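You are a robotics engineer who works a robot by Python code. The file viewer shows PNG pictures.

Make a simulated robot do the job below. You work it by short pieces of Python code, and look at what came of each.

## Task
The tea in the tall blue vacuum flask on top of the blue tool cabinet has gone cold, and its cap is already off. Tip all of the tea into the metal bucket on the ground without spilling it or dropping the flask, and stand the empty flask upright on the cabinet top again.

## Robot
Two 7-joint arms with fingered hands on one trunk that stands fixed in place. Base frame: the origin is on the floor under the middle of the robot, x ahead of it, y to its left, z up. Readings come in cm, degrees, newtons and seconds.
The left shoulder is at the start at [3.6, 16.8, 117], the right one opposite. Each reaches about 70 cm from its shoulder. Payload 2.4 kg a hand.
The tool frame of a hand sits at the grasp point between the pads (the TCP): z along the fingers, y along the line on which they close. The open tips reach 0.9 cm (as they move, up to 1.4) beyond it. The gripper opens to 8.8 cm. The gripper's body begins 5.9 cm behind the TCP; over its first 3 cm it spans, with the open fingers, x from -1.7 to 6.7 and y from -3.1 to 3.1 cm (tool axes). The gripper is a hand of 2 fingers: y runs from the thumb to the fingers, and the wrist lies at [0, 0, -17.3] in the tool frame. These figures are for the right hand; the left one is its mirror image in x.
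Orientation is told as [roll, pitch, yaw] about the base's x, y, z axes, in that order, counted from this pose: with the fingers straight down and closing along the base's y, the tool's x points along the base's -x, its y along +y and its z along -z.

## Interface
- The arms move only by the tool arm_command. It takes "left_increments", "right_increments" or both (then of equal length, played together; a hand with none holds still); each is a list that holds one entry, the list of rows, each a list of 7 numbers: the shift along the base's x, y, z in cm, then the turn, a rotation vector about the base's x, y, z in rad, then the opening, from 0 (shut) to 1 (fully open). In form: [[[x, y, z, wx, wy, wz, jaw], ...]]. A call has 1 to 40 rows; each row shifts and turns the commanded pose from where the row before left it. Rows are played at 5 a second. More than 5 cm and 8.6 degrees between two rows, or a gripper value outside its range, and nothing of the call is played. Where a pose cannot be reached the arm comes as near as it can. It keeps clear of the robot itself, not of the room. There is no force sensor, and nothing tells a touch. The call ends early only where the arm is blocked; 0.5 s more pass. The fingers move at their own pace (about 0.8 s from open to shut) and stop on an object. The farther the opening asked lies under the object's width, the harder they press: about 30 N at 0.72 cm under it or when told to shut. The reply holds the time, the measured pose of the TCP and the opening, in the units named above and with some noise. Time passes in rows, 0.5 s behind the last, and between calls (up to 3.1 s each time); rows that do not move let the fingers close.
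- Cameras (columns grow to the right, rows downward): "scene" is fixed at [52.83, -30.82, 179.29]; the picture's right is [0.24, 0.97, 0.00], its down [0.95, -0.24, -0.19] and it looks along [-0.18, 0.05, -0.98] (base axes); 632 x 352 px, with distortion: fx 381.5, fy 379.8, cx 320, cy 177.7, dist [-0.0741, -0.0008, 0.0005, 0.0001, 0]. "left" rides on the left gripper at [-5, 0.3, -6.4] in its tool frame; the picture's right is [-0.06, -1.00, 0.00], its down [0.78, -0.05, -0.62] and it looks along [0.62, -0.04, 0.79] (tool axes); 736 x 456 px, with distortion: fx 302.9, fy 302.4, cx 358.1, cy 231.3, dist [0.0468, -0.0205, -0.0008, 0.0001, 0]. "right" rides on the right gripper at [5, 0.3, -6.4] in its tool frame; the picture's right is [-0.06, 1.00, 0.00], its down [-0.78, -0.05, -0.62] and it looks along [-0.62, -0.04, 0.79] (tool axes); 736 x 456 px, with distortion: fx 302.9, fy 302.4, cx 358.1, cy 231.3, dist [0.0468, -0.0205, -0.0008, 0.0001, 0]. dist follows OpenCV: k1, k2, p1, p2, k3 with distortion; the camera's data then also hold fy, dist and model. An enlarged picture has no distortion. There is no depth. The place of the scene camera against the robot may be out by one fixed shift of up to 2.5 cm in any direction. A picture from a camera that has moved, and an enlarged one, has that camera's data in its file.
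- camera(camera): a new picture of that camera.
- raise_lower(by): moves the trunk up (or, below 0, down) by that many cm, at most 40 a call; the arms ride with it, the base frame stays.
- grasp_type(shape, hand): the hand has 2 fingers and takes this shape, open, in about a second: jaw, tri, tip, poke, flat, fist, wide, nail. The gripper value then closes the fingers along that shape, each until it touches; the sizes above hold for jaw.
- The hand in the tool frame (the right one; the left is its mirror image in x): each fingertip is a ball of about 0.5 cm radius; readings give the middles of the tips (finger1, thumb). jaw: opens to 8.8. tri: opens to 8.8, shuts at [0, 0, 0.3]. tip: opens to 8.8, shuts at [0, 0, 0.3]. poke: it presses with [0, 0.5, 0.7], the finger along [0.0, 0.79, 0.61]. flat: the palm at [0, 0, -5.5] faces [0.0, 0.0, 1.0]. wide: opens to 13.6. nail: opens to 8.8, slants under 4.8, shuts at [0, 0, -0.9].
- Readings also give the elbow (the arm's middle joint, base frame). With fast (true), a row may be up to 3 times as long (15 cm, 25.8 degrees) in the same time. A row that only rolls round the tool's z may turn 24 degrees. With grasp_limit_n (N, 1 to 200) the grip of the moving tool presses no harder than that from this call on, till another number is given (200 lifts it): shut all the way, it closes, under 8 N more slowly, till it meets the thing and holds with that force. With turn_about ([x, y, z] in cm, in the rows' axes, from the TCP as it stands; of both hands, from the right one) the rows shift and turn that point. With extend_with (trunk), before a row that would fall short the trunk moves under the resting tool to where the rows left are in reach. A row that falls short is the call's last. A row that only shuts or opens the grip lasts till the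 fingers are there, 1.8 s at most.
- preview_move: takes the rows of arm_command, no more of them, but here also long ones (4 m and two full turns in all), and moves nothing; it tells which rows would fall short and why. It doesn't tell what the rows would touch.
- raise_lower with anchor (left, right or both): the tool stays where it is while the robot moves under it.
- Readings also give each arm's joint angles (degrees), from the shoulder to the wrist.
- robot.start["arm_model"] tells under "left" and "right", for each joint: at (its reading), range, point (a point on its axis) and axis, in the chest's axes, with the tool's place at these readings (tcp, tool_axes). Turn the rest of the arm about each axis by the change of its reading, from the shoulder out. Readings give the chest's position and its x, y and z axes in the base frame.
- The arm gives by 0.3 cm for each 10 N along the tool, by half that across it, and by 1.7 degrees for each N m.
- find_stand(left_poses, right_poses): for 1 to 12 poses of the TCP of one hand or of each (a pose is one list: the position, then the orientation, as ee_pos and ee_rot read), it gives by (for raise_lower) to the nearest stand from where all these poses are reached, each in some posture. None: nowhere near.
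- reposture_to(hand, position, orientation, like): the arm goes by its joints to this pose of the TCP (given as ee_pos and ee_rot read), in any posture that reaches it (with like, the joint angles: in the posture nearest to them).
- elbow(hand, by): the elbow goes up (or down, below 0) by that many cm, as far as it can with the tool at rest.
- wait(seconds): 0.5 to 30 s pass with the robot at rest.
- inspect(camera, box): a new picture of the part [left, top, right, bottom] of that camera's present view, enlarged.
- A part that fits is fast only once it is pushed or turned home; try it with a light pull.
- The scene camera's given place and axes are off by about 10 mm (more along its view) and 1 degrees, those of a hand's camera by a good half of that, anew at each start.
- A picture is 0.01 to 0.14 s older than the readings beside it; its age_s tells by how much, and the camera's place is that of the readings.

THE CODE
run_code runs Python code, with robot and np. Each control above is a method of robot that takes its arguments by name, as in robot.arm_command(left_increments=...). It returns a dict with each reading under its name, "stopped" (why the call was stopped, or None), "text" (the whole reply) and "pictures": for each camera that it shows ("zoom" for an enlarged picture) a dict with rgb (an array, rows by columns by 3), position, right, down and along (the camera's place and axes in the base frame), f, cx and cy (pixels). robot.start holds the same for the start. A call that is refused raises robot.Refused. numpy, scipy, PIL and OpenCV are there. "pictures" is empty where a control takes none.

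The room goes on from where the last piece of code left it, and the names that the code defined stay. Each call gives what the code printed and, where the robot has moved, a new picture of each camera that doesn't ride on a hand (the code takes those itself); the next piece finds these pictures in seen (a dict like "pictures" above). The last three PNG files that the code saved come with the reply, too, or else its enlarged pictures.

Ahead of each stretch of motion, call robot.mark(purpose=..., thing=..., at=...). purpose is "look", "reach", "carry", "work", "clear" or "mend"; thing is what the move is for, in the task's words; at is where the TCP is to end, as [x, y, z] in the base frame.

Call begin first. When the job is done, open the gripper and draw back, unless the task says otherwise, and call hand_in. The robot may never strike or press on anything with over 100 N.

Request:
begin()

```text
The code runs in /workdir/runs/start0.
time: 0.0
left_ee_pos: [35.57, -4.53, 124.98]
left_ee_rot: [0.1, 0.1, 0.0]
left_gripper_width: 8.81
left_shape: jaw
left_fingertips: [[0.02, 4.92, 0.24], [0.0, -4.95, 0.32]]
left_joint angles: [122.6, 4.8, -74.0, 70.4, -66.6, 115.1, -15.0]
left_elbow: [26.96, 16.49, 130.8]
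right_ee_pos: [34.26, -36.29, 121.1]
right_ee_rot: [0.0, 0.1, 0.1]
right_gripper_width: 8.8
right_shape: jaw
right_fingertips: [[0.04, 4.92, 0.32], [-0.05, -4.9, 0.35]]
right_joint angles: [148.6, 66.4, -117.0, 85.7, 109.0, -115.5, -71.6]
right_elbow: [12.12, -40.4, 127.3]
trunk travel left (down, up): [-40.0, 45.0]
chest position: [2.05, -0.17, 117.08]
chest axes: [[0.9978, 0.0001, -0.0665], [0.0, 1.0, 0.0017], [0.0665, -0.0017, 0.9978]]
at 0 s; pictures: scene
```

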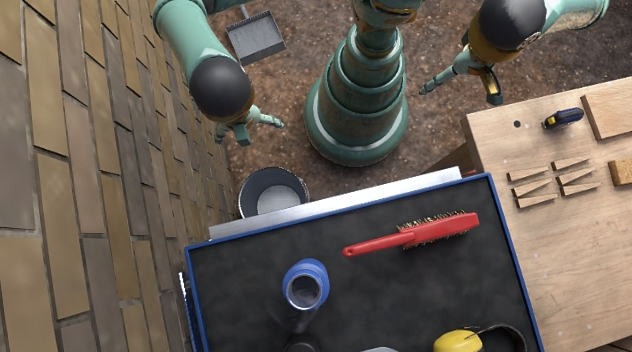

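```python
import json
from PIL import Image
print(robot.start.keys())
print(robot.start['text'])
print(robot.start['arm_model'])
for k,v in robot.start['pictures']['scene'].items():
    if k!='rgb': print(k,v)
P={}
for c in ['left','right']:
    r=robot.camera(camera=c)
    p=r['pictures'][c]; P[c]=p
    print({k:v for k,v in p.items() if k!='rgb'})
    Image.fromarray(p['rgb']).save(f'{c}0.png')
s=robot.start['pictures']['scene']
Image.fromarray(s['rgb']).resize((1264,704),Image.LANCZOS).save('s0.png')
```

```text
dict_keys(['stopped', 'text', 'time', 'left_ee_pos', 'left_ee_rot', 'left_gripper_width', 'left_shape', 'left_fingertips', 'left_joint angles', 'left_elbow', 'right_ee_pos', 'right_ee_rot', 'right_gripper_width', 'right_shape', 'right_fingertips', 'right_joint angles', 'right_elbow', 'trunk travel left (down, up)', 'chest position', 'chest axes', 'pictures', 'arm_model'])
time: 0.0
left_ee_pos: [35.57, -4.53, 124.98]
left_ee_rot: [0.1, 0.1, 0.0]
left_gripper_width: 8.81
left_shape: jaw
left_fingertips: [[0.02, 4.92, 0.24], [0.0, -4.95, 0.32]]
left_joint angles: [122.6, 4.8, -74.0, 70.4, -66.6, 115.1, -15.0]
left_elbow: [26.96, 16.49, 130.8]
right_ee_pos: [34.26, -36.29, 121.1]
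right_ee_rot: [0.0, 0.1, 0.1]
right_gripper_width: 8.8
right_shape: jaw
right_fingertips: [[0.04, 4.92, 0.32], [-0.05, -4.9, 0.35]]
right_joint angles: [148.6, 66.4, -117.0, 85.7, 109.0, -115.5, -71.6]
right_elbow: [12.12, -40.4, 127.3]
trunk travel left (down, up): [-40.0, 45.0]
chest position: [2.05, -0.17, 117.08]
chest axes: [[0.9978, 0.0001, -0.0665], [0.0, 1.0, 0.0017], [0.0665, -0.0017, 0.9978]]
{'left': {'at': [122.64, 4.8, -74.02, 70.37, -66.61, 115.14, -14.99], 'range': [[-66.0, 170.0], [-23.0, 147.0], [-147.0, 147.0], [2.0, 144.0], [-164.0, 164.0], [-115.0, 115.0], [-172.0, 172.0]], 'point': [[1.62, 10.57, 0.0], [1.62, 16.98, -0.01], [8.42, 17.66, 4.37], [24.04, 16.63, 15.36], [27.91, 10.76, 20.03], [31.38, -4.07, 27.53], [31.76, -4.08, 22.04]], 'axis': [[-0.0001, -1.0, 0.0017], [-0.5421, 0.0015, 0.8403], [-0.8374, -0.0845, -0.5401], [0.5405, -0.2757, -0.7949], [-0.2043, 0.8735, -0.4419], [0.9637, 0.2588, 0.0661], [-0.069, 0.0022, 0.9976]], 'slides': [False, False, False, False, False, False, False], 'tcp': [32.58, -4.11, 10.26], 'tool_axes': [[-0.9976, -0.0002, -0.069], [-0.0001, 1.0, -0.0023], [0.069, -0.0022, -0.9976]]}, 'right': {'at': [148.57, 66.42, -117.01, 85.67, 109.0, -115.45, -71.61], 'range': [[-66.0, 170.0], [-23.0, 147.0], [-147.0, 147.0], [2.0, 144.0], [-164.0, 164.0], [-115.0, 115.0], [-172.0, 172.0]], 'point': [[1.62, -10.18, 0.04], [1.62, -16.59, 0.05], [3.3, -24.02, 2.84], [9.46, -40.37, 10.61], [16.45, -40.66, 15.34], [30.45, -35.8, 23.6], [30.83, -35.81, 18.11]], 'axis': [[-0.0001, -1.0, 0.0017], [0.855, -0.001, -0.5187], [0.2074, -0.916, 0.3435], [-0.5458, 0.1831, 0.8176], [0.8252, 0.2868, 0.4866], [0.3152, -0.9487, 0.0247], [0.0686, -0.0032, -0.9976]], 'slides': [False, False, False, False, False, False, False], 'tcp': [31.64, -35.85, 6.33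], 'tool_axes': [[-0.9976, -0.0006, -0.0686], [-0.0004, 1.0, -0.0032], [0.0686, -0.0032, -0.9976]]}}
position [ 52.83 -30.82 179.29]
right [0.2437 0.9699 0.    ]
down [ 0.953  -0.2394 -0.1858]
along [-0.1802  0.0453 -0.9826]
f 381.5
cx 320.0
cy 177.7
fy 379.8
dist [-0.0741 -0.0008  0.0005  0.0001  0.    ]
model radial
age_s 0.068
{'position': array([ 40.75,  -4.29, 131.57]), 'right': array([ 0.0626, -0.9981, -0.001 ]), 'down': array([-0.7841, -0.0498,  0.6186]), 'along': array([-0.6174, -0.0381, -0.7857]), 'f': 302.9, 'cx': 358.1, 'cy': 231.3, 'fy': 302.4, 'dist': array([ 0.0468, -0.0205, -0.0008,  0.0001,  0.    ]), 'model': 'radial', 'age_s': 0.043}
{'position': array([ 29.38, -36.01, 127.46]), 'right': array([ 6.030e-02,  9.982e-01, -1.000e-04]), 'down': array([ 0.7852, -0.0473,  0.6173]), 'along': array([ 0.6163, -0.0373, -0.7867]), 'f': 302.9, 'cx': 358.1, 'cy': 231.3, 'fy': 302.4, 'dist': array([ 0.0468, -0.0205, -0.0008,  0.0001,  0.    ]), 'model': 'radial', 'age_s': 0.036}
at 0 s; pictures: left0.png, right0.png, s0.png
```

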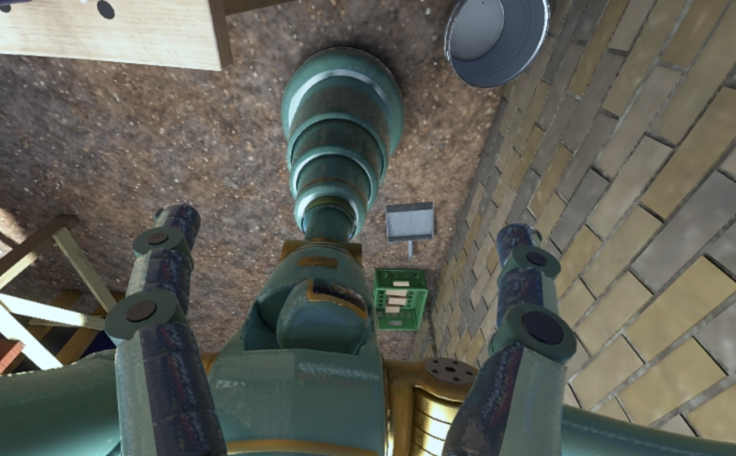

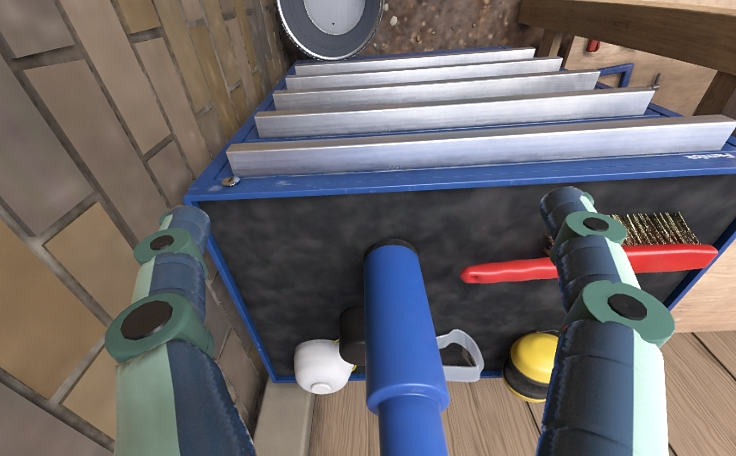

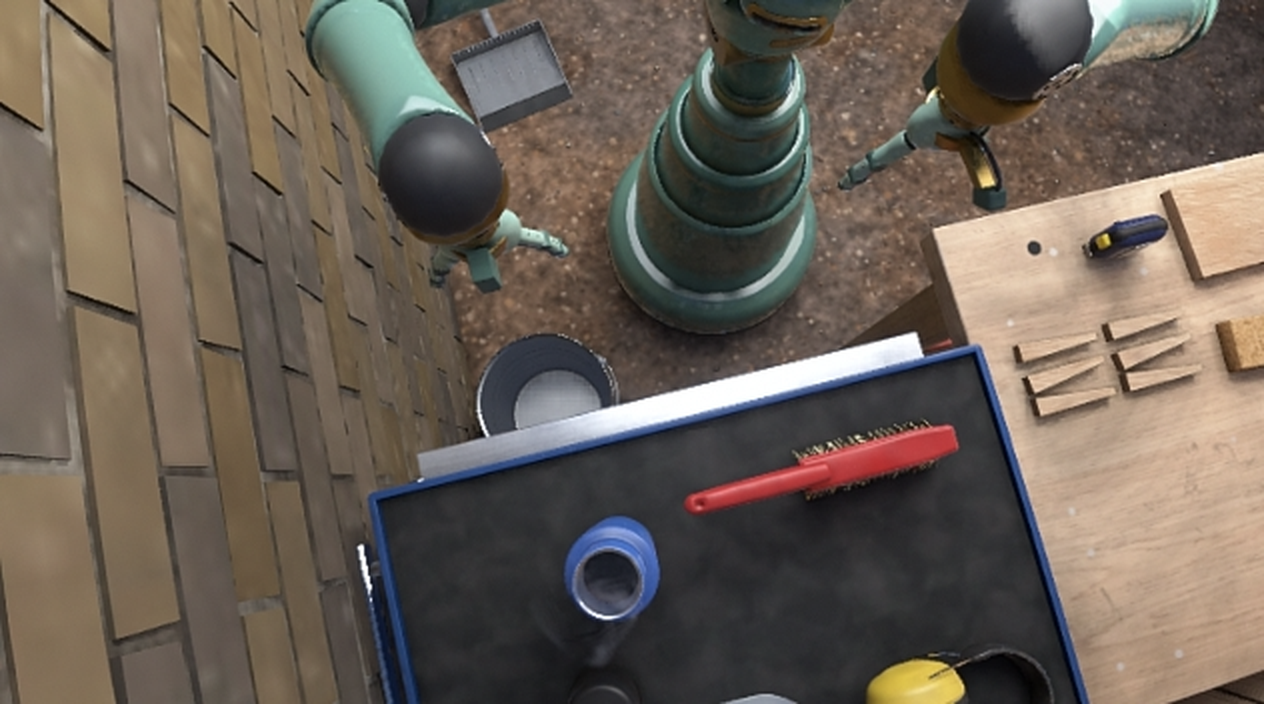

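```python
import cv2
def ray(p,u,v):
    if 'dist' in p and p.get('dist') is not None and np.any(p['dist']):
        K=np.array([[p['f'],0,p['cx']],[0,p.get('fy',p['f']),p['cy']],[0,0,1]])
        n=cv2.undistortPoints(np.array([[[u,v]]],float),K,np.array(p['dist'],float))[0,0]
    else:
        n=[(u-p['cx'])/p['f'],(v-p['cy'])/p.get('fy',p['f'])]
    d=np.array(p['along'])+n[0]*np.array(p['right'])+n[1]*np.array(p['down'])
    return np.array(p['position'],float),d/np.linalg.norm(d)
def atz(p,u,v,z):
    o,d=ray(p,u,v); return o+d*(z-o[2])/d[2]
def proj(p,X):
    X=np.atleast_2d(np.array(X,float))-np.array(p['position'])
    c=np.stack([X@np.array(p['right']),X@np.array(p['down']),X@np.array(p['along'])],1)
    K=np.array([[p['f'],0,p['cx']],[0,p.get('fy',p['f']),p['cy']],[0,0,1]])
    dist=np.array(p['dist'],float) if p.get('dist') is not None else np.zeros(5)
    return cv2.projectPoints(c,np.zeros(3),np.zeros(3),K,dist)[0][:,0]
def tri(*rays):
    A=np.zeros((3,3));b=np.zeros(3)
    for o,d in rays:
        M=np.eye(3)-np.outer(d,d);A+=M;b+=M@o
    X=np.linalg.solve(A,b)
    return X,[np.linalg.norm(np.cross(X-o,d)) for o,d in rays]
P['scene']=s
Z={}
def zoom(name,cam,box):
    r=robot.inspect(camera=cam,box=box); p=r['pictures']['zoom']; Z[name]=p
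    Image.fromarray(p['rgb']).save(name+'.png'); print(name,p['rgb'].shape,{k:v for k,v in p.items() if k!='rgb'})
    return p
zoom('zflask','scene',[255,240,365,350])
zoom('zbucket','scene',[215,150,335,250])
zoom('zr','right',[270,200,520,456])
```

```text
zflask (351, 632, 3) {'position': array([ 52.83, -30.82, 179.29]), 'right': array([0.2437, 0.9699, 0.    ]), 'down': array([ 0.953 , -0.2394, -0.1858]), 'along': array([-0.1802,  0.0453, -0.9826]), 'f': 1180.2, 'cx': 347.5, 'cy': -194.0, 'age_s': 0.068}
zbucket (351, 632, 3) {'position': array([ 52.83, -30.82, 179.29]), 'right': array([0.2437, 0.9699, 0.    ]), 'down': array([ 0.953 , -0.2394, -0.1858]), 'along': array([-0.1802,  0.0453, -0.9826]), 'f': 1323.7, 'cx': 473.5, 'cy': 97.0, 'age_s': 0.068}
zr (454, 736, 3) {'position': array([ 29.38, -36.01, 127.46]), 'right': array([ 6.030e-02,  9.982e-01, -1.000e-04]), 'down': array([ 0.7852, -0.0473,  0.6173]), 'along': array([ 0.6163, -0.0373, -0.7867]), 'f': 545.3, 'cx': 302.9, 'cy': 56.2, 'age_s': 0.036}
at 0 s; pictures: zflask.png, zbucket.png, zr.png
```

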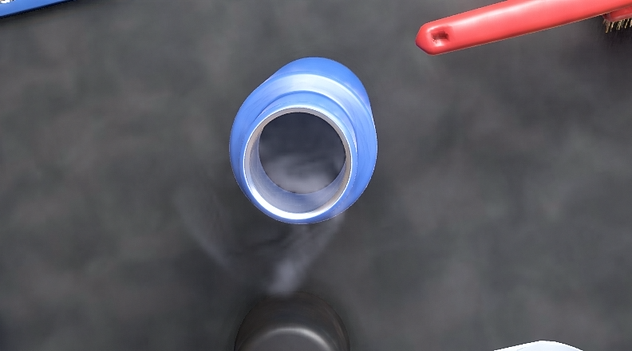

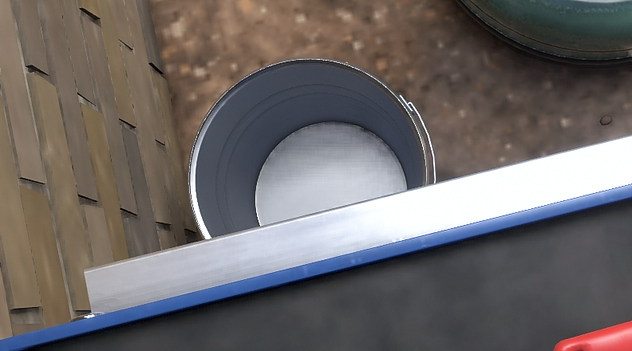

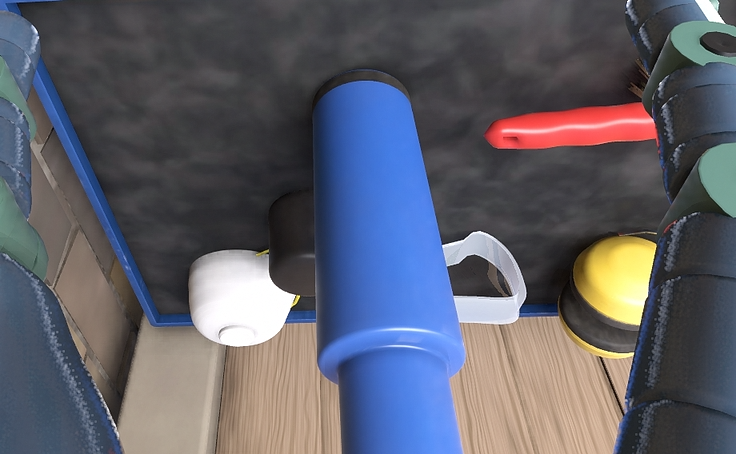

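```python
R=P['right'];L=P['left'];S=P['scene']
# brush hole
print('brush hole',tri(ray(Z['zflask'],440,38),ray(Z['zr'],511,139)))
print('brush tip',tri(ray(Z['zflask'],417,41),ray(Z['zr'],485,135)))
print('cab corner near right',tri(ray(S,185,247.5),ray(R,186,195)))
print('handle end',tri(ray(S,209.5,227),ray(R,227,146)))
print('handle end2',tri(ray(S,458.5,166.5),ray(R,733,115)))
zoom('zl_b','left',[420,0,580,100])
zoom('zr_b','right',[250,0,410,100])
zoom('zr_c','right',[160,100,360,230])
```

```text
brush hole (array([ 54.65663456, -25.10411934, 104.44278078]), [np.float64(0.2803166850365378), np.float64(0.2803166850365402)])
brush tip (array([ 54.51723387, -26.56444856, 104.13855198]), [np.float64(0.23259136510371353), np.float64(0.23259136510371192)])
cab corner near right (array([ 46.0808847 , -57.63260732,  97.66467348]), [np.float64(1.0578160393959326), np.float64(1.0578160393959388)])
handle end (array([ 42.36055708, -52.92510355,  93.42444497]), [np.float64(0.8685080518098031), np.float64(0.8685080518098085)])
handle end2 (array([42.6166877 ,  5.09576265, 92.57854265]), [np.float64(0.45399177923509615), np.float64(0.4539917792351168)])
zl_b (454, 736, 3) {'position': array([ 40.75,  -4.29, 131.57]), 'right': array([ 0.0626, -0.9981, -0.001 ]), 'down': array([-0.7841, -0.0498,  0.6186]), 'along': array([-0.6174, -0.0381, -0.7857]), 'f': 1402.3, 'cx': -273.9, 'cy': 1048.5, 'age_s': 0.043}
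zr_b (454, 736, 3) {'position': array([ 29.38, -36.01, 127.46]), 'right': array([ 6.030e-02,  9.982e-01, -1.000e-04]), 'down': array([ 0.7852, -0.0473,  0.6173]), 'along': array([ 0.6163, -0.0373, -0.7867]), 'f': 1410.2, 'cx': 496.9, 'cy': 1057.1, 'age_s': 0.036}
zr_c (454, 736, 3) {'position': array([ 29.38, -36.01, 127.46]), 'right': array([ 6.030e-02,  9.982e-01, -1.000e-04]), 'down': array([ 0.7852, -0.0473,  0.6173]), 'along': array([ 0.6163, -0.0373, -0.7867]), 'f': 1065.4, 'cx': 707.5, 'cy': 458.4, 'age_s': 0.036}
at 0 s; pictures: zl_b.png, zr_b.png, zr_c.png
```

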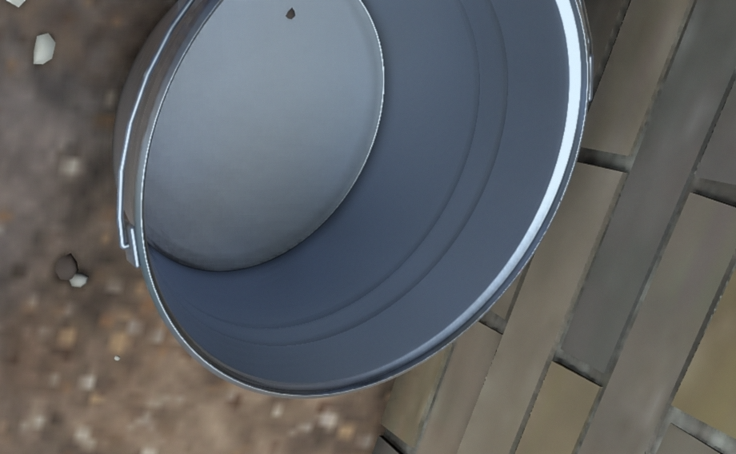

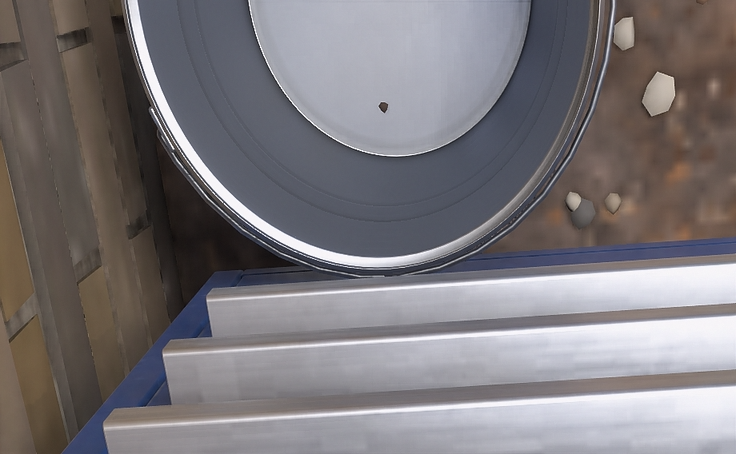

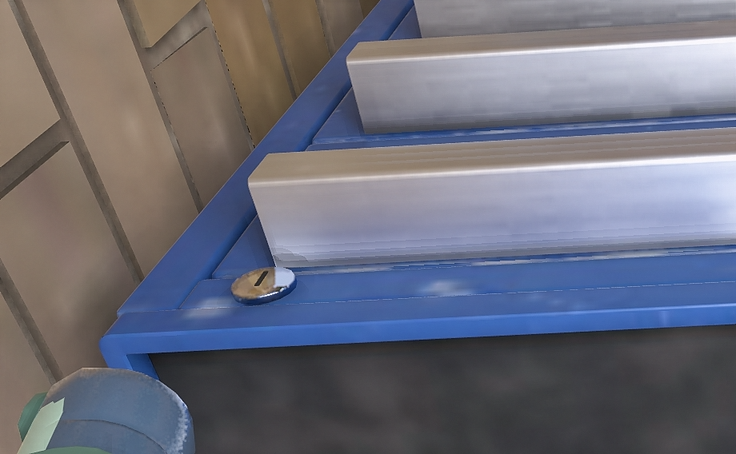

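```python
from scipy.optimize import least_squares
from PIL import ImageDraw
zf=zoom('zf','scene',[200,95,300,155])
zf2=zoom('zf2','scene',[400,55,510,115])
for nm,pts in (('zf',[[34.26-.04,-36.29+4.92,121.1-.32],[34.26+.05,-36.29-4.9,121.1-.35]]),('zf2',[[35.57,-4.53-4.95,124.98-.32],[35.57,-4.53+4.92,124.98-.24]])):
    im=Image.fromarray(Z[nm]['rgb']);d=ImageDraw.Draw(im)
    for u,v in proj(Z[nm],pts):
        d.ellipse([u-3,v-3,u+3,v+3],outline='red');print(u,v)
    im.save(nm+'.png')
def circfit(obs,x0,fixz=None):
    def res(x):
        r=[]
        for p,pts in obs:
            for u,v in pts:
                X=atz(p,u,v,x[2] if fixz is None else fixz); r.append(np.hypot(X[0]-x[0],X[1]-x[1])-x[3])
        return r
    s=least_squares(res,x0);return s.x,np.round(s.fun,2)
rimS=[(190,180),(197,135),(225,93),(265,67),(310,59),(360,69),(400,97),(422,135),(428,170),(200,228)]
rimL=[(143,180),(143,250),(170,325),(230,377),(310,395),(390,378),(470,325),(540,240),(578,140),(582,50),(175,70)]
rimR=[(127,20),(145,90),(185,165),(250,230),(320,262),(380,268),(450,255),(520,205),(575,130),(600,50)]
print(circfit([(Z['zbucket'],rimS),(Z['zl_b'],rimL),(Z['zr_b'],rimR)],[25,-40,25,14]))
print(circfit([(Z['zl_b'],rimL),(Z['zr_b'],rimR)],[25,-40,25,14]))
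botS=[(256,200),(265,163),(295,132),(335,122),(375,135),(400,163),(407,187)]
botL=[(362,0),(382,70),(372,150),(330,220),(270,260),(210,270),(160,252)]
botR=[(249,10),(262,60),(300,115),(350,148),(395,156),(450,143),(500,100),(526,40)]
print(circfit([(Z['zbucket'],botS),(Z['zl_b'],botL),(Z['zr_b'],botR)],[25,-40,1,10]))
print(circfit([(Z['zl_b'],botL),(Z['zr_b'],botR)],[25,-40,1,10]))
print(tri(ray(Z['zl_b'],291,13),ray(Z['zr_b'],383,107)))
```

```text
zf (351, 632, 3) {'position': array([ 52.83, -30.82, 179.29]), 'right': array([0.2437, 0.9699, 0.    ]), 'down': array([ 0.953 , -0.2394, -0.1858]), 'along': array([-0.1802,  0.0453, -0.9826]), 'f': 2186.9, 'cx': 721.2, 'cy': 481.9, 'age_s': 0.068}
zf2 (351, 632, 3) {'position': array([ 52.83, -30.82, 179.29]), 'right': array([0.2437, 0.9699, 0.    ]), 'down': array([ 0.953 , -0.2394, -0.1858]), 'along': array([-0.1802,  0.0453, -0.9826]), 'f': 2096.3, 'cx': -442.0, 'cy': 698.0, 'age_s': 0.068}
538.9466744035276 239.82207174836816
193.52514502529743 326.53468579771703
156.5645745530644 283.9649766799836
498.0210998591916 200.83558080922103
(array([ 30.94103068, -43.87339316,  30.04182986,  13.36929782]), array([ 0.8 ,  1.36,  1.61,  1.59,  1.29,  0.96,  0.59,  0.05, -0.42,
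        0.33, -0.18, -0.55, -1.06, -1.65, -1.78, -1.52, -1.18, -0.55,
       -0.07,  0.32,  0.49, -0.47, -0.31, -0.19, -0.1 , -0.12, -0.13,
        0.08,  0.09,  0.36,  0.38]))
(array([ 31.8364043 , -43.69724036,  30.02157836,  12.88614081]), array([ 0.15,  0.05, -0.11, -0.4 , -0.38, -0.16, -0.03,  0.26,  0.38,
        0.45,  0.46,  0.2 ,  0.14, -0.02, -0.22, -0.43, -0.54, -0.34,
       -0.22,  0.26,  0.51]))
(array([ 31.16269175, -43.58352794,   8.4869953 ,   9.6533696 ]), array([ 0.87,  1.37,  1.61,  1.42,  0.85,  0.23, -0.27,  1.12,  0.21,
       -0.43, -1.09, -1.73, -1.73, -1.21, -0.24, -0.13, -0.24, -0.31,
       -0.33, -0.18,  0.08,  0.13]))
(array([ 32.05835972, -43.61514235,   8.69442581,   9.03525675]), array([ 0.91,  0.27,  0.06, -0.12, -0.39, -0.24,  0.18,  0.32,  0.17,
       -0.27, -0.55, -0.62, -0.38,  0.14,  0.52]))
(array([ 38.58704357, -45.02140106,   5.20545338]), [np.float64(0.8663872914081681), np.float64(0.8663872914081668)])
at 0 s; pictures: zf.png, zf2.png
```

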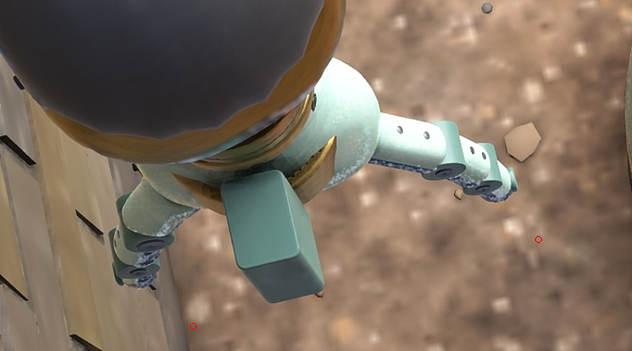

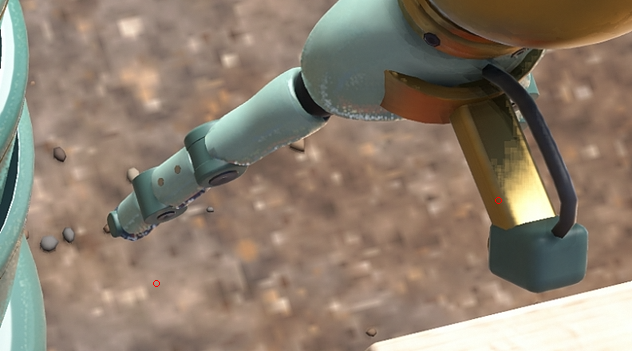

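```python
zoom('zs_c','scene',[170,205,280,275])
zoom('zs_d','scene',[430,90,590,200])
zoom('zr_d','right',[560,60,736,290])
```

```text
zs_c (351, 632, 3) {'position': array([ 52.83, -30.82, 179.29]), 'right': array([0.2437, 0.9699, 0.    ]), 'down': array([ 0.953 , -0.2394, -0.1858]), 'along': array([-0.1802,  0.0453, -0.9826]), 'f': 1864.0, 'cx': 786.4, 'cy': -134.2, 'age_s': 0.068}
zs_d (351, 632, 3) {'position': array([ 52.83, -30.82, 179.29]), 'right': array([0.2437, 0.9699, 0.    ]), 'down': array([ 0.953 , -0.2394, -0.1858]), 'along': array([-0.1802,  0.0453, -0.9826]), 'f': 1158.3, 'cx': -281.5, 'cy': 280.4, 'age_s': 0.068}
zr_d (454, 736, 3) {'position': array([ 29.38, -36.01, 127.46]), 'right': array([ 6.030e-02,  9.982e-01, -1.000e-04]), 'down': array([ 0.7852, -0.0473,  0.6173]), 'along': array([ 0.6163, -0.0373, -0.7867]), 'f': 609.2, 'cx': -27.8, 'cy': 337.7, 'age_s': 0.036}
at 0 s; pictures: zs_c.png, zs_d.png, zr_d.png
```

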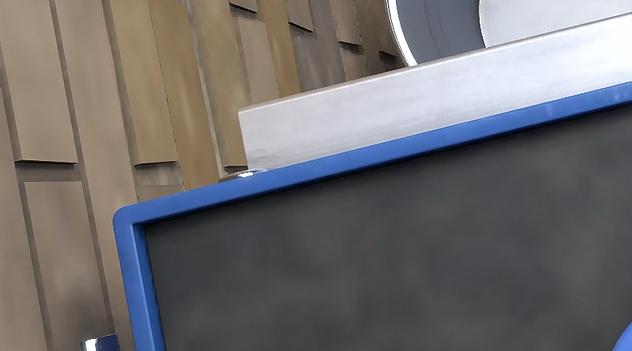

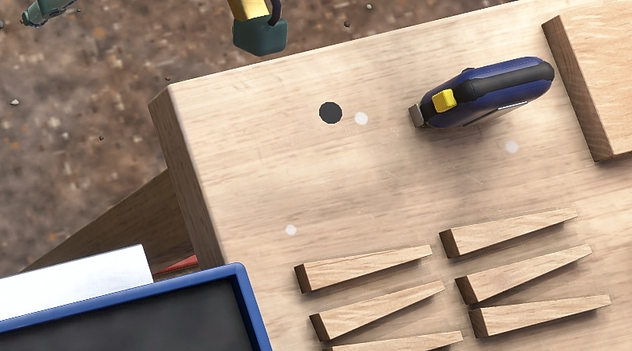

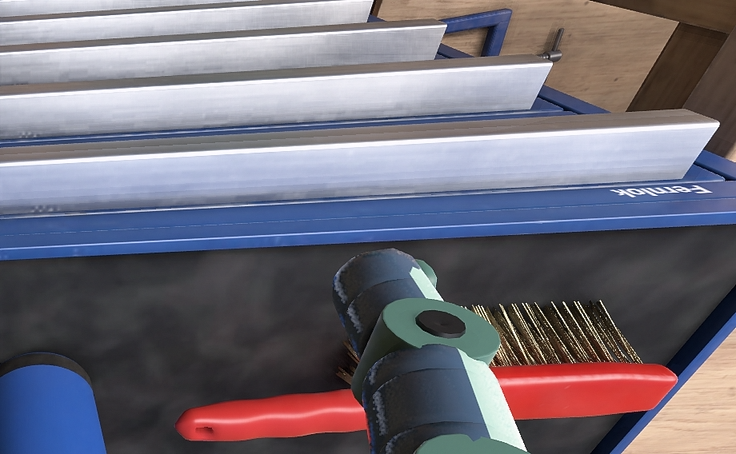

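```python
zoom('zl_d','left',[70,0,260,100])
zoom('zl_e','left',[365,185,465,265])
zoom('zs_e','scene',[205,0,315,75])
```

```text
zl_d (454, 736, 3) {'position': array([ 40.75,  -4.29, 131.57]), 'right': array([ 0.0626, -0.9981, -0.001 ]), 'down': array([-0.7841, -0.0498,  0.6186]), 'along': array([-0.6174, -0.0381, -0.7857]), 'f': 1206.2, 'cx': 1117.9, 'cy': 932.1, 'age_s': 0.043}
zl_e (454, 736, 3) {'position': array([ 40.75,  -4.29, 131.57]), 'right': array([ 0.0626, -0.9981, -0.001 ]), 'down': array([-0.7841, -0.0498,  0.6186]), 'along': array([-0.6174, -0.0381, -0.7857]), 'f': 1719.0, 'cx': 46.8, 'cy': 262.7, 'age_s': 0.043}
zs_e (351, 632, 3) {'position': array([ 52.83, -30.82, 179.29]), 'right': array([0.2437, 0.9699, 0.    ]), 'down': array([ 0.953 , -0.2394, -0.1858]), 'along': array([-0.1802,  0.0453, -0.9826]), 'f': 1688.0, 'cx': 587.9, 'cy': 810.2, 'age_s': 0.068}
at 0 s; pictures: zl_d.png, zl_e.png, zs_e.png
```

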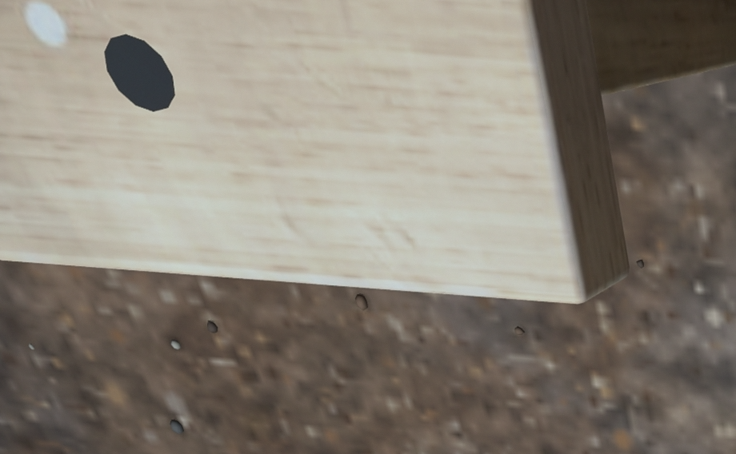

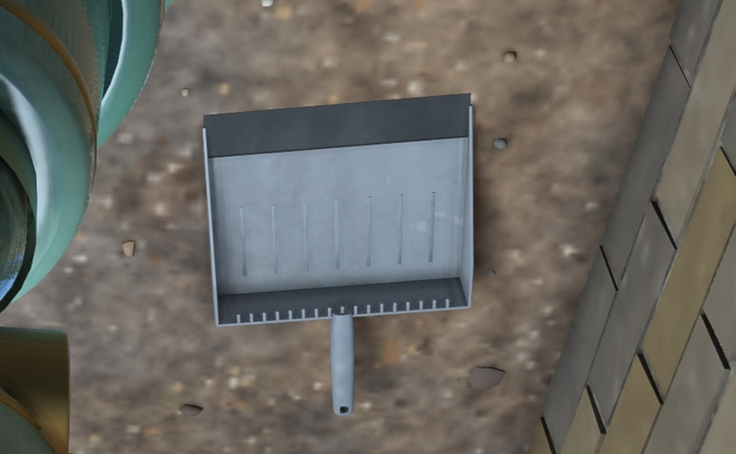

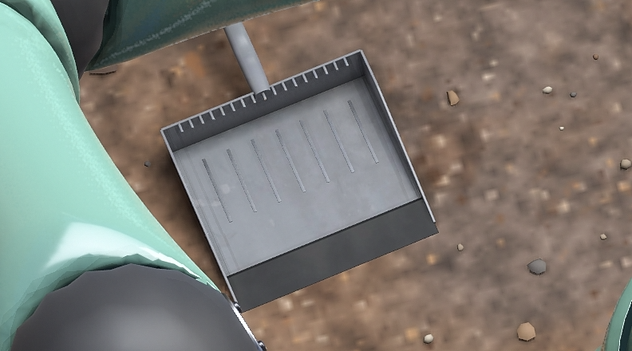

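```python
from scipy.spatial.transform import Rotation as Rot
camof={'zflask':'S','zbucket':'S','zf':'S','zf2':'S','zs_c':'S','zs_d':'S','zs_e':'S','zr':'R','zr_b':'R','zr_c':'R','zr_d':'R','zl_b':'L','zl_d':'L','zl_e':'L','S':'S','R':'R','L':'L'}
Z['S']=S;Z['R']=R;Z['L']=L
def corr(p,c):
    q=dict(p);Rm=Rot.from_rotvec(c[3:]).as_matrix()
    q['position']=np.array(p['position'])+c[:3]
    for k in('right','down','along'):q[k]=Rm@np.array(p[k])
    return q
pts={
'brushhole':([('zflask',440,38),('zr',511,139)],None),
'cabin':([('zs_c',144,222),('zr_c',149,354)],None),
'hend':([('zs_c',239,110),('zr_c',249,181)],None),
'hend2':([('zs_d',142,245),('zr_d',719,123)],None),
'dog':([('zs_d',330,112),('zl_d',140,73)],None),
'spot':([('zs_d',361,118),('zl_d',46,24)],None),
'bcorner':([('zs_d',169,85),('zl_d',583,301)],None),
'bcorner2':([('zs_d',148,104),('zl_d',629,273)],None),
'dp1':([('zs_e',438,232),('zl_e',204,115)],0.2),
'dp2':([('zs_e',361,50),('zl_e',218,324)],None),
'dp3':([('zs_e',162,129),('zl_e',469,307)],None),
'peb1':([('zs_e',452,97),('zl_e',128,248)],0.3),
'peb2':([('zs_e',460,246),('zl_e',185,92)],0.3),
'peb3':([('zs_e',428,338),('zl_e',267,2)],0.3),
'peb4':([('zs_e',147,163),('zl_e',492,272)],0.3),
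'peb5':([('zl_b',44,48),('zr_b',624,34)],0.5),
'peb6':([('zl_b',291,13),('zr_b',383,107)],None),
'peb7':([('zl_b',66,266),('zbucket',605,120)],0.5),
}
known=[('zf',(502,186),[34.22,-31.37,120.78]),('zf',(140,277),[34.31,-41.19,120.75]),('zf2',(124,224),[35.57,-9.48,124.66])]
names=list(pts)
X0=[tri(*[ray(Z[n],u,v) for n,u,v in pts[k][0]])[0] for k in names]
def cs(x): return {'S':x[0:6],'R':x[6:12],'L':x[12:18]}
def res(x):
    C=cs(x);r=[]
    r+=list(C['S'][:3]/1.6)+list(C['S'][3:]/np.radians(0.8))
    for k in'RL': r+=list(C[k][:3]/0.4)+list(C[k][3:]/np.radians(0.5))
    for i,k in enumerate(names):
        X=x[18+3*i:21+3*i]
        for n,u,v in pts[k][0]:
            r+=list((proj(corr(Z[n],C[camof[n]]),X)[0]-[u,v])/2.0)
        if pts[k][1] is not None: r.append((X[2]-pts[k][1])/0.5)
    for n,uv,X in known: r+=list((proj(corr(Z[n],C['S']),X)[0]-uv)/6)
    return np.array(r)
sol=least_squares(res,np.concatenate([np.zeros(18),np.ravel(X0)]))
C=cs(sol.x)
for k in C: print(k,np.round(C[k][:3],2),np.round(np.degrees(C[k][3:]),2))
for i,k in enumerate(names): print(k,np.round(sol.x[18+3*i:21+3*i],1))
print(np.round(sol.fun,1))
ZC={n:corr(Z[n],C[camof[n]]) for n in camof}
print(circfit([(ZC['zbucket'],rimS),(ZC['zl_b'],rimL),(ZC['zr_b'],rimR)],[25,-40,25,14]))
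print(circfit([(ZC['zbucket'],botS),(ZC['zl_b'],botL),(ZC['zr_b'],botR)],[25,-40,1,10]))
```

```text
S [ 1.85  3.94 -5.96] [-3.25  2.31  0.14]
R [-0.39 -1.61  1.54] [ 2.18  0.46 -1.71]
L [5.3  6.79 1.9 ] [0.4  4.47 5.31]
brushhole [ 53.8 -26.1 106.5]
cabin [ 45.6 -56.1  99.1]
hend [ 41.6 -52.6  95.6]
hend2 [ 42.4  -0.7 100.1]
dog [ 61.6 -42.8 202.3]
spot [ 55.9 -30.  178.8]
bcorner [ -31.1   91.5 -103.9]
bcorner2 [-21.2  78.  -88.3]
dp1 [-55.  -27.8  -1.3]
dp2 [-75.4 -32.4   6.2]
dp3 [-71.  -57.3   5.3]
peb1 [-71.6 -22.9  -0.1]
peb2 [-52.7 -25.5  -1.4]
peb3 [-42.2 -31.3  -2.2]
peb4 [-70.8 -60.7   0.1]
peb5 [ 33.4 -23.1  -0.7]
peb6 [ 37.4 -42.7  -8. ]
peb7 [ 21.7 -22.8   8.9]
[  1.2   2.5  -3.7  -4.1   2.9   0.2  -1.   -4.    3.9   4.4   0.9  -3.4
  13.3  17.    4.7   0.8   8.9  10.6  -2.5   1.9   3.   -1.4   0.8   0.1
  -0.6   0.1   2.5   0.1  -1.8   0.3   1.1  -3.4  -1.3   1.3  -0.3  -2.6
   1.3  -4.2   0.1   0.7  -0.8   3.7   0.1  -7.3   2.2  -4.7  -0.2  -3.4
   0.8  -2.1   6.1  -0.8   5.1   2.2  -3.1   0.2  -0.6   0.4  -0.5  -1.4
   6.2  -3.4   5.    2.6  -3.2   3.3  -1.8  -0.8   7.   -1.    5.8   2.3
  -3.5   9.2   1.2   6.6   5.1  -4.9  -0.7   7.2  -3.1   6.3  -0.5   4.6
  -2.    3.6  -3.1  -2.4  -2.    2.2  -1.2   3.  -21.9 -12.4 -39.4  -2.1
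  16.8  -1.7   2.4  -3.1   3.8  10.3  -3.5]
(array([ 28.52392041, -45.31013562,  17.11055302,  15.73377   ]), array([ 4.84,  5.77,  5.71,  4.79,  3.11,  0.74, -1.86, -4.42, -6.31,
        3.35,  1.05,  0.09, -1.27, -2.8 , -3.67, -3.78, -3.55, -2.63,
       -1.55, -0.43,  2.39, -3.92, -3.29, -2.36, -1.15, -0.1 ,  0.71,
        1.77,  2.47,  3.11,  3.17]))
(array([ 29.03909492, -42.45526044,  29.48656707,   8.69523046]), array([ 3.58,  2.95,  1.46, -0.59, -2.87, -4.11, -4.09,  5.69,  1.66,
       -2.45, -4.08, -1.11,  2.74,  6.2 , -3.11, -2.66, -1.94, -1.02,
       -0.25,  0.7 ,  1.51,  1.79]))
at 0 s; pictures: none, as the robot has not moved
```

```python
for k in names:
    X,e=tri(*[ray(Z[n],u,v) for n,u,v in pts[k][0]]);print(k,np.round(X,1),np.round(e,2))
for n in ['zl_d','zs_d']:
    print(n,ray(Z[n],*( (140,73) if n=='zl_d' else (330,112))))
print(ray(L,107,10),ray(S,517,124))
```

```text
brushhole [ 54.7 -25.1 104.4] [0.28 0.28]
cabin [ 46.8 -56.5  98.1] [1.1 1.1]
hend [ 42.5 -52.7  94.7] [0.92 0.92]
hend2 [42.8  4.3 94.2] [0.5 0.5]
dog [ 37.9  15.9 102.4] [0.84 0.84]
spot [38.1 20.5 98.1] [0.95 0.95]
bcorner [ 34.4   5.6 105.1] [0.83 0.83]
bcorner2 [33.7  7.  98.3] [0.84 0.84]
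dp1 [-48.4 -23.5  -1.5] [2.47 2.47]
dp2 [-72.4 -27.4  -0. ] [2.58 2.58]
dp3 [-66.5 -51.6   2.4] [2.41 2.41]
peb1 [-67.3 -18.   -5.2] [2.58 2.58]
peb2 [-45.8 -21.5  -1.2] [2.51 2.51]
peb3 [-34.7 -27.5   1. ] [2.33 2.33]
peb4 [-65.6 -54.6  -2.1] [2.49 2.49]
peb5 [ 35.4 -27.6   5. ] [0.88 0.88]
peb6 [ 38.6 -45.    5.2] [0.87 0.87]
peb7 [ 35.6 -16.4  76.8] [2.75 2.75]
zl_d (array([ 40.75,  -4.29, 131.57]), array([-0.07455708,  0.54823894, -0.83299178]))
zs_d (array([ 52.83, -30.82, 179.29]), array([-0.16673059,  0.51936064, -0.83813211]))
(array([ 40.75,  -4.29, 131.57]), array([-0.07507833,  0.54651375, -0.83407791])) (array([ 52.83, -30.82, 179.29]), array([-0.1661687 ,  0.51940791, -0.8382144 ]))
at 0 s; pictures: none, as the robot has not moved
```

```python
pts.pop('peb7');names=list(pts)
X0=[tri(*[ray(Z[n],u,v) for n,u,v in pts[k][0]])[0] for k in names]
sol=least_squares(res,np.concatenate([np.zeros(18),np.ravel(X0)]),x_scale='jac')
C=cs(sol.x)
for k in C: print(k,np.round(C[k][:3],2),np.round(np.degrees(C[k][3:]),2))
for i,k in enumerate(names): print(k,np.round(sol.x[18+3*i:21+3*i],1))
print(np.round(sol.fun,1))
ZC={n:corr(Z[n],C[camof[n]]) for n in camof}
print(circfit([(ZC['zbucket'],rimS),(ZC['zl_b'],rimL),(ZC['zr_b'],rimR)],[25,-40,25,14]))
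print(circfit([(ZC['zbucket'],botS),(ZC['zl_b'],botL),(ZC['zr_b'],botR)],[25,-40,1,10]))
```

```text
S [ 0.64  1.19 -1.24] [-0.37 -0.67  0.04]
R [-0.09 -0.25  0.1 ] [-0.17 -0.2  -0.35]
L [0.23 0.29 0.2 ] [ 0.32  0.52 -0.02]
brushhole [ 56.3 -24.6 103.1]
cabin [ 47.9 -56.9  96.6]
hend [ 43.7 -53.3  92.5]
hend2 [44.   5.2 92.7]
dog [36.6 25.4 87.7]
spot [37.6 28.  87.2]
bcorner [31.3 13.3 88.1]
bcorner2 [31.2 13.4 83. ]
dp1 [-46.  -22.9   0.2]
dp2 [-67.2 -26.5   4.8]
dp3 [-62.9 -50.2   5.3]
peb1 [-62.  -17.5   0.2]
peb2 [-43.6 -20.9   0.3]
peb3 [-33.7 -27.    0.3]
peb4 [-62.5 -53.3   0.3]
peb5 [ 35.1 -27.7   0.5]
peb6 [ 38.4 -45.8   0.5]
[ 0.4  0.7 -0.8 -0.5 -0.8  0.  -0.2 -0.6  0.3 -0.3 -0.4 -0.7  0.6  0.7
  0.5  0.6  1.  -0.   0.2 -0.1 -0.2  0.1  0.8  0.2 -0.6 -0.1 -0.9 -0.2
  0.6  0.  -0.   0.1  0.  -0.  -0.1  0.1 -0.   0.  -0.   0.  -0.   0.
 -0.1 -0.2 -0.  -0.1 -0.2 -0.3 -0.  -0.1 -0.  -0.  -0.  -0.   0.  -0.1
  0.3 -0.2  0.2  0.  -0.2  0.1 -0.1  0.3  0.1  0.2  0.2 -0.1  0.   0.2
 -0.   0.2 -0.  -0.1 -0.3 -0.  -0.3  0.1  0.1  0.   0.1  0.1 -0.   0.
 -0.1  0.  -0.1  0.  -0.1  0.1 -0.   0.1 -1.2  0.1  0.4 -0.3  1.   0.4]
(array([ 31.48269435, -44.37261373,  26.06835969,  13.73096747]), array([-0.13,  0.  , -0.05, -0.1 , -0.22, -0.1 ,  0.13,  0.17,  0.15,
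        0.01, -0.13, -0.02,  0.05, -0.06,  0.02,  0.16,  0.08,  0.07,
       -0.13, -0.3 , -0.11,  0.11,  0.2 ,  0.21,  0.14, -0.04, -0.17,
       -0.07, -0.14,  0.11,  0.16]))
(array([ 31.48513604, -44.45272529,   1.18798405,  10.15768835]), array([-0.14, -0.21, -0.22, -0.2 , -0.12,  0.06,  0.11, -0.05, -0.2 ,
        0.1 ,  0.29,  0.1 ,  0.08,  0.14,  0.08,  0.22,  0.09, -0.04,
       -0.13, -0.08,  0.07,  0.04]))
at 0 s; pictures: none, as the robot has not moved
```

```python
def axdist(p,u,v,x,y):
    o,d=ray(p,u,v); n=np.array([-d[1],d[0]]);n/=np.linalg.norm(n); return abs((np.array([x,y])-o[:2])@n)
def cd(p,u,v,x,y,z):
    X=atz(p,u,v,z);return np.hypot(X[0]-x,X[1]-y)
zs=ZC['zflask'];zr=ZC['zr']
def fres(q):
    x,y,z0,rb,zs_,rn,zt=q;r=[]
    for u,v in [(314,125),(316,240),(318,355),(413,110),(438,230),(464,345)]: r.append(axdist(zr,u,v,x,y)-rb)
    for u,v in [(338,390),(341,450),(450,380),(463,450)]: r.append(axdist(zr,u,v,x,y)-rn)
    for u,v in [(318,95),(333,78),(362,68),(392,76),(408,94)]: r.append(cd(zr,u,v,x,y,z0)-rb)
    for u,v in [(330,345),(355,331),(388,326),(425,329),(452,340)]: r.append(cd(zr,u,v,x,y,zs_)-rb)
    for u,v in [(243,163),(299,104),(354,160),(297,221),(259,122),(338,121)]: r.append(cd(zs,u,v,x,y,zt)-rn)
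    for u,v in [(230,150),(378,145),(240,190),(365,185)]: r.append(cd(zs,u,v,x,y,zs_)-rb)
    for u,v in [(315,57),(290,63),(345,66)]: r.append(cd(zs,u,v,x,y,z0)-rb)
    return r
f=least_squares(fres,[57,-35,97,3.7,118,2.6,124]);print(np.round(f.x,2),np.round(f.fun,2))
FL=f.x
def drawflask(p,q,name):
    x,y,z0,rb,zs_,rn,zt=q
    im=Image.fromarray(p['rgb']);d=ImageDraw.Draw(im);t=np.linspace(0,2*np.pi,60)
    for z,r in((z0,rb),(zs_,rb),(zt,rn)):
        uv=proj(p,np.c_[x+r*np.cos(t),y+r*np.sin(t),z+0*t]);d.line([tuple(a) for a in uv],fill='yellow')
    im.save(name)
drawflask(zs,FL,'a.png');drawflask(zr,FL,'b.png')
# wall foot
print('wall foot',atz(ZC['zl_b'],380,440,0),atz(ZC['zl_b'],392,385,0),atz(ZC['zbucket'],160,60,0),atz(ZC['zr_b'],165,200,0),atz(ZC['zl_e'],530,450,0),atz(ZC['zl_e'],680,10,0))
print('cab corner L',atz(ZC['zs_d'],244,264,97.5),'R',atz(ZC['zs_c'],113,212,97.5))
print('cap',atz(zs,292,340,102))
print('low handles',[np.round(atz(ZC['zr_b'],u,v,z),1) for u,v,z in [(207,295,30),(207,295,40),(163,350,50),(163,350,60),(104,420,70)]])
```

```text
[ 59.43 -33.71  96.09   3.79 115.2    2.67 121.02] [-0.01 -0.    0.    0.07 -0.03  0.01  0.15  0.13  0.09  0.07 -0.14 -0.05
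  0.11 -0.03 -0.02 -0.08  0.11  0.06 -0.05 -0.16 -0.11 -0.08 -0.06 -0.01
 -0.12 -0.07 -0.03  0.07  0.05 -0.1   0.08  0.06  0.07]
wall foot [  8.80952926 -63.45091223   0.        ] [ 13.33436473 -62.88542704   0.        ] [  7.45757746 -63.1191383    0.        ] [ 43.30143444 -63.47629166   0.        ] [-86.65584677 -63.02747736   0.        ] [-32.37888537 -63.25861491   0.        ]
cab corner L [47.57100994  9.85206224 97.5       ] R [ 47.18749042 -57.87147342  97.5       ]
cap [ 71.49309461 -37.88106622 102.        ]
low handles [array([ 45.2, -55.6,  30. ]), array([ 43.5, -53.6,  40. ]), array([ 44.2, -54.3,  50. ]), array([ 42.3, -52. ,  60. ]), array([ 42.6, -52.4,  70. ])]
at 0 s; pictures: a.png, b.png
```

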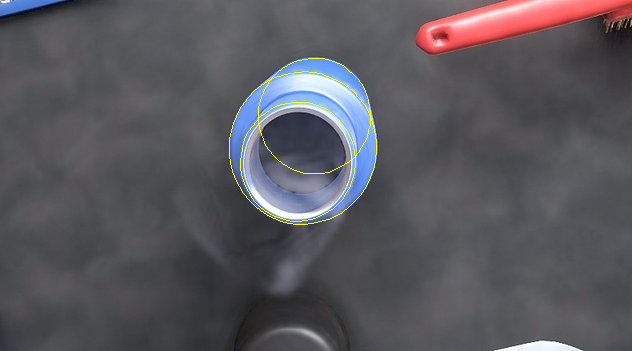

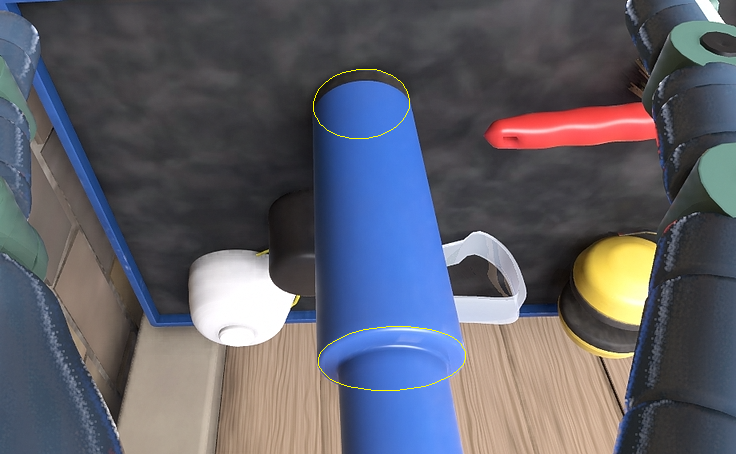

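```python
R0=np.diag([-1.,1,-1])
def toolR(rpy): return Rot.from_euler('xyz',rpy,degrees=True).as_matrix()@R0
def torpy(Rm): return Rot.from_matrix(Rm@R0.T).as_euler('xyz',degrees=True)
st=robot.start
Rt=toolR(st['right_ee_rot']);pt=np.array(st['right_ee_pos'])
def intool(p,u,v,xt,Rt,pt):
    o,d=ray(p,u,v);o=Rt.T@(o-pt);d=Rt.T@d;return o+d*(xt-o[0])/d[0]
for nm,u,v,xt in [('th j2',160,243,.9),('th j1',147,318,1.0),('f j2',597,225,.9),('f j1',627,306,1.0),('th in tip',209,222,0),('th in',206,290,0),('th in',225,380,0),('th in',255,455,0),('f in tip',541,205,0),('f in',557,280,0),('f in',553,370,0),('f in',538,455,0),('f tip',565,187,0),('th tip',187,206,0)]:
    print(nm,np.round(intool(R,u,v,xt,Rt,pt),2))
AM=st['arm_model']
def fk(side,q,chest_p,chest_R):
    m=AM[side];T=np.eye(4);ptsj=[]
    for i in range(7):
        a=np.array(m['axis'][i]);a/=np.linalg.norm(a);p=np.array(m['point'][i])
        ptsj.append(T[:3,:3]@p+T[:3,3])
        Rj=Rot.from_rotvec(a*np.radians(q[i]-m['at'][i])).as_matrix()
        J=np.eye(4);J[:3,:3]=Rj;J[:3,3]=p-Rj@p;T=T@J
    tcp=T[:3,:3]@np.array(m['tcp'])+T[:3,3];Rm=T[:3,:3]@np.array(m['tool_axes']).T
    return chest_R@tcp+chest_p,chest_R@Rm,np.array(ptsj)@chest_R.T+chest_p
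CP=np.array(st['chest position']);CR=np.array(st['chest axes']).T
for sd in('left','right'):
    a,b,c=fk(sd,st[sd+'_joint angles'],CP,CR);print(a,torpy(b),np.round(c,1))
zoom('a','right',[90,150,330,456]);zoom('b','right',[480,150,720,456])
```

```text
th j2 [ 0.9  -4.2  -1.35]
th j1 [ 1.   -3.3  -3.36]
f j2 [ 0.9   4.79 -1.45]
f j1 [ 1.    3.97 -3.48]
th in tip [ 0.   -4.25  0.63]
th in [ 0.   -3.31 -1.93]
th in [ 0.  -2.2 -3.9]
th in [ 0.   -1.42 -4.94]
f in tip [0.   4.95 0.63]
f in [ 0.    4.03 -2.05]
f in [ 0.    3.05 -3.89]
f in [ 0.    2.31 -5.  ]
f tip [0.   6.   1.47]
th tip [-0.   -5.29  1.54]
[ 35.23479135  -4.31151366 125.12508296] [-0.07491257 -0.11521312 -0.03627904] [[  3.7  10.4 117. ]
 [  3.7  16.8 117. ]
 [ 10.7  17.5 120.9]
 [ 27.1  16.4 130.8]
 [ 31.2  10.6 135.2]
 [ 35.2  -4.3 142.4]
 [ 35.2  -4.3 136.9]]
[ 34.02649669 -36.01523923 121.25329171] [-0.12952196 -0.1070881   0.06462032] [[  3.7 -10.3 117. ]
 [  3.7 -16.8 117. ]
 [  5.5 -24.2 119.7]
 [ 12.2 -40.6 127. ]
 [ 19.5 -40.8 131.2]
 [ 34.  -36.  138.6]
 [ 34.  -36.  133.1]]
a (454, 736, 3) {'position': array([ 29.38, -36.01, 127.46]), 'right': array([ 6.030e-02,  9.982e-01, -1.000e-04]), 'down': array([ 0.7852, -0.0473,  0.6173]), 'along': array([ 0.6163, -0.0373, -0.7867]), 'f': 455.4, 'cx': 570.9, 'cy': 121.8, 'age_s': 0.036}
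b (454, 736, 3) {'position': array([ 29.38, -36.01, 127.46]), 'right': array([ 6.030e-02,  9.982e-01, -1.000e-04]), 'down': array([ 0.7852, -0.0473,  0.6173]), 'along': array([ 0.6163, -0.0373, -0.7867]), 'f': 453.9, 'cx': 166.8, 'cy': 120.6, 'age_s': 0.036}
at 0 s; pictures: a.png, b.png
```

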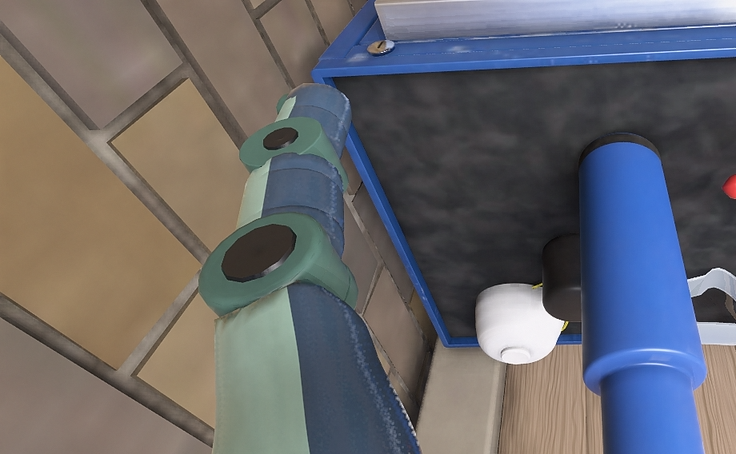

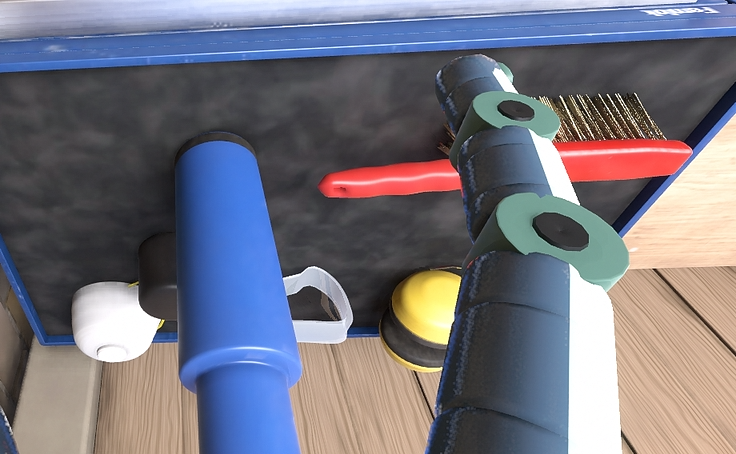

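```python
from scipy.spatial.transform import Slerp
def Rz(a):return Rot.from_euler('z',a,degrees=True).as_matrix()
def Ry(a):return Rot.from_euler('y',a,degrees=True).as_matrix()
def Rx(a):return Rot.from_euler('x',a,degrees=True).as_matrix()
def side(yaw,tilt=0,up=False):
    return Rz(yaw)@Rx(tilt+(180 if up else 0))@Ry(-90)@R0
def rows_from(p0,Rm0,poses):
    rows=[];p=np.array(p0,float);Rm=Rm0
    for pp,RR,g in poses:
        w=Rot.from_matrix(RR@Rm.T).as_rotvec();rows.append([float(a) for a in list(np.array(pp)-p)+list(w)+[g]]);p=np.array(pp,float);Rm=RR
    return rows
def pourpose(lip,tilt,yaw,h=13.5,rn=2.6):
    Rf=Rz(yaw)@Rx(tilt);return np.array(lip)-Rf@np.array([0,-rn,h]),side(yaw,tilt)
for yaw in (0,):
    poses=[([43,-35,114],Ry(-45)@R0,1),([50,-33.7,108],side(yaw),1),([59.4,-33.7,108],side(yaw),1),([59.4,-33.7,112],side(yaw),1),([46,-33.7,112],side(yaw),1),([34,-34,110],side(yaw),1),([31,-36,97],side(yaw),1),([30,-38,84],side(yaw),1)]
    for t,z in((30,49),(60,38),(90,33),(110,32),(130,32)):
        a,b=pourpose([30,-41,z+39],t,yaw);poses.append((a,b,1));print(t,np.round(a-[0,0,39],1))
    r=robot.preview_move(right_increments=[rows_from(pt,Rt,poses)]);print(r['text']);print(r.keys())
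```

```text
30 [ 30.  -32.   38.6]
60 [ 30.  -28.   33.5]
90 [ 30.  -27.5  35.6]
110 [ 30.  -29.2  39.1]
130 [ 30.  -32.3  42.7]
right hand would fall short: row 7, 8, 9, 10, 11, 12, 13 (row 7: joint 2, 3 at its end (1 is at the shoulder); short by 2.0 cm and 0.0 degrees; another posture of the arm reaches the last pose; with extend_with the robot looks for a place from which the rows are in reach)
right fingertips at the last pose, as now bent (base frame): [[30.3, -35.3, 85.5], [30.2, -29.0, 78.0]]
dict_keys(['stopped', 'text', 'right hand would fall short', 'right fingertips at the last pose, as now bent (base frame)', 'pictures'])
at 0 s; pictures: scene
```

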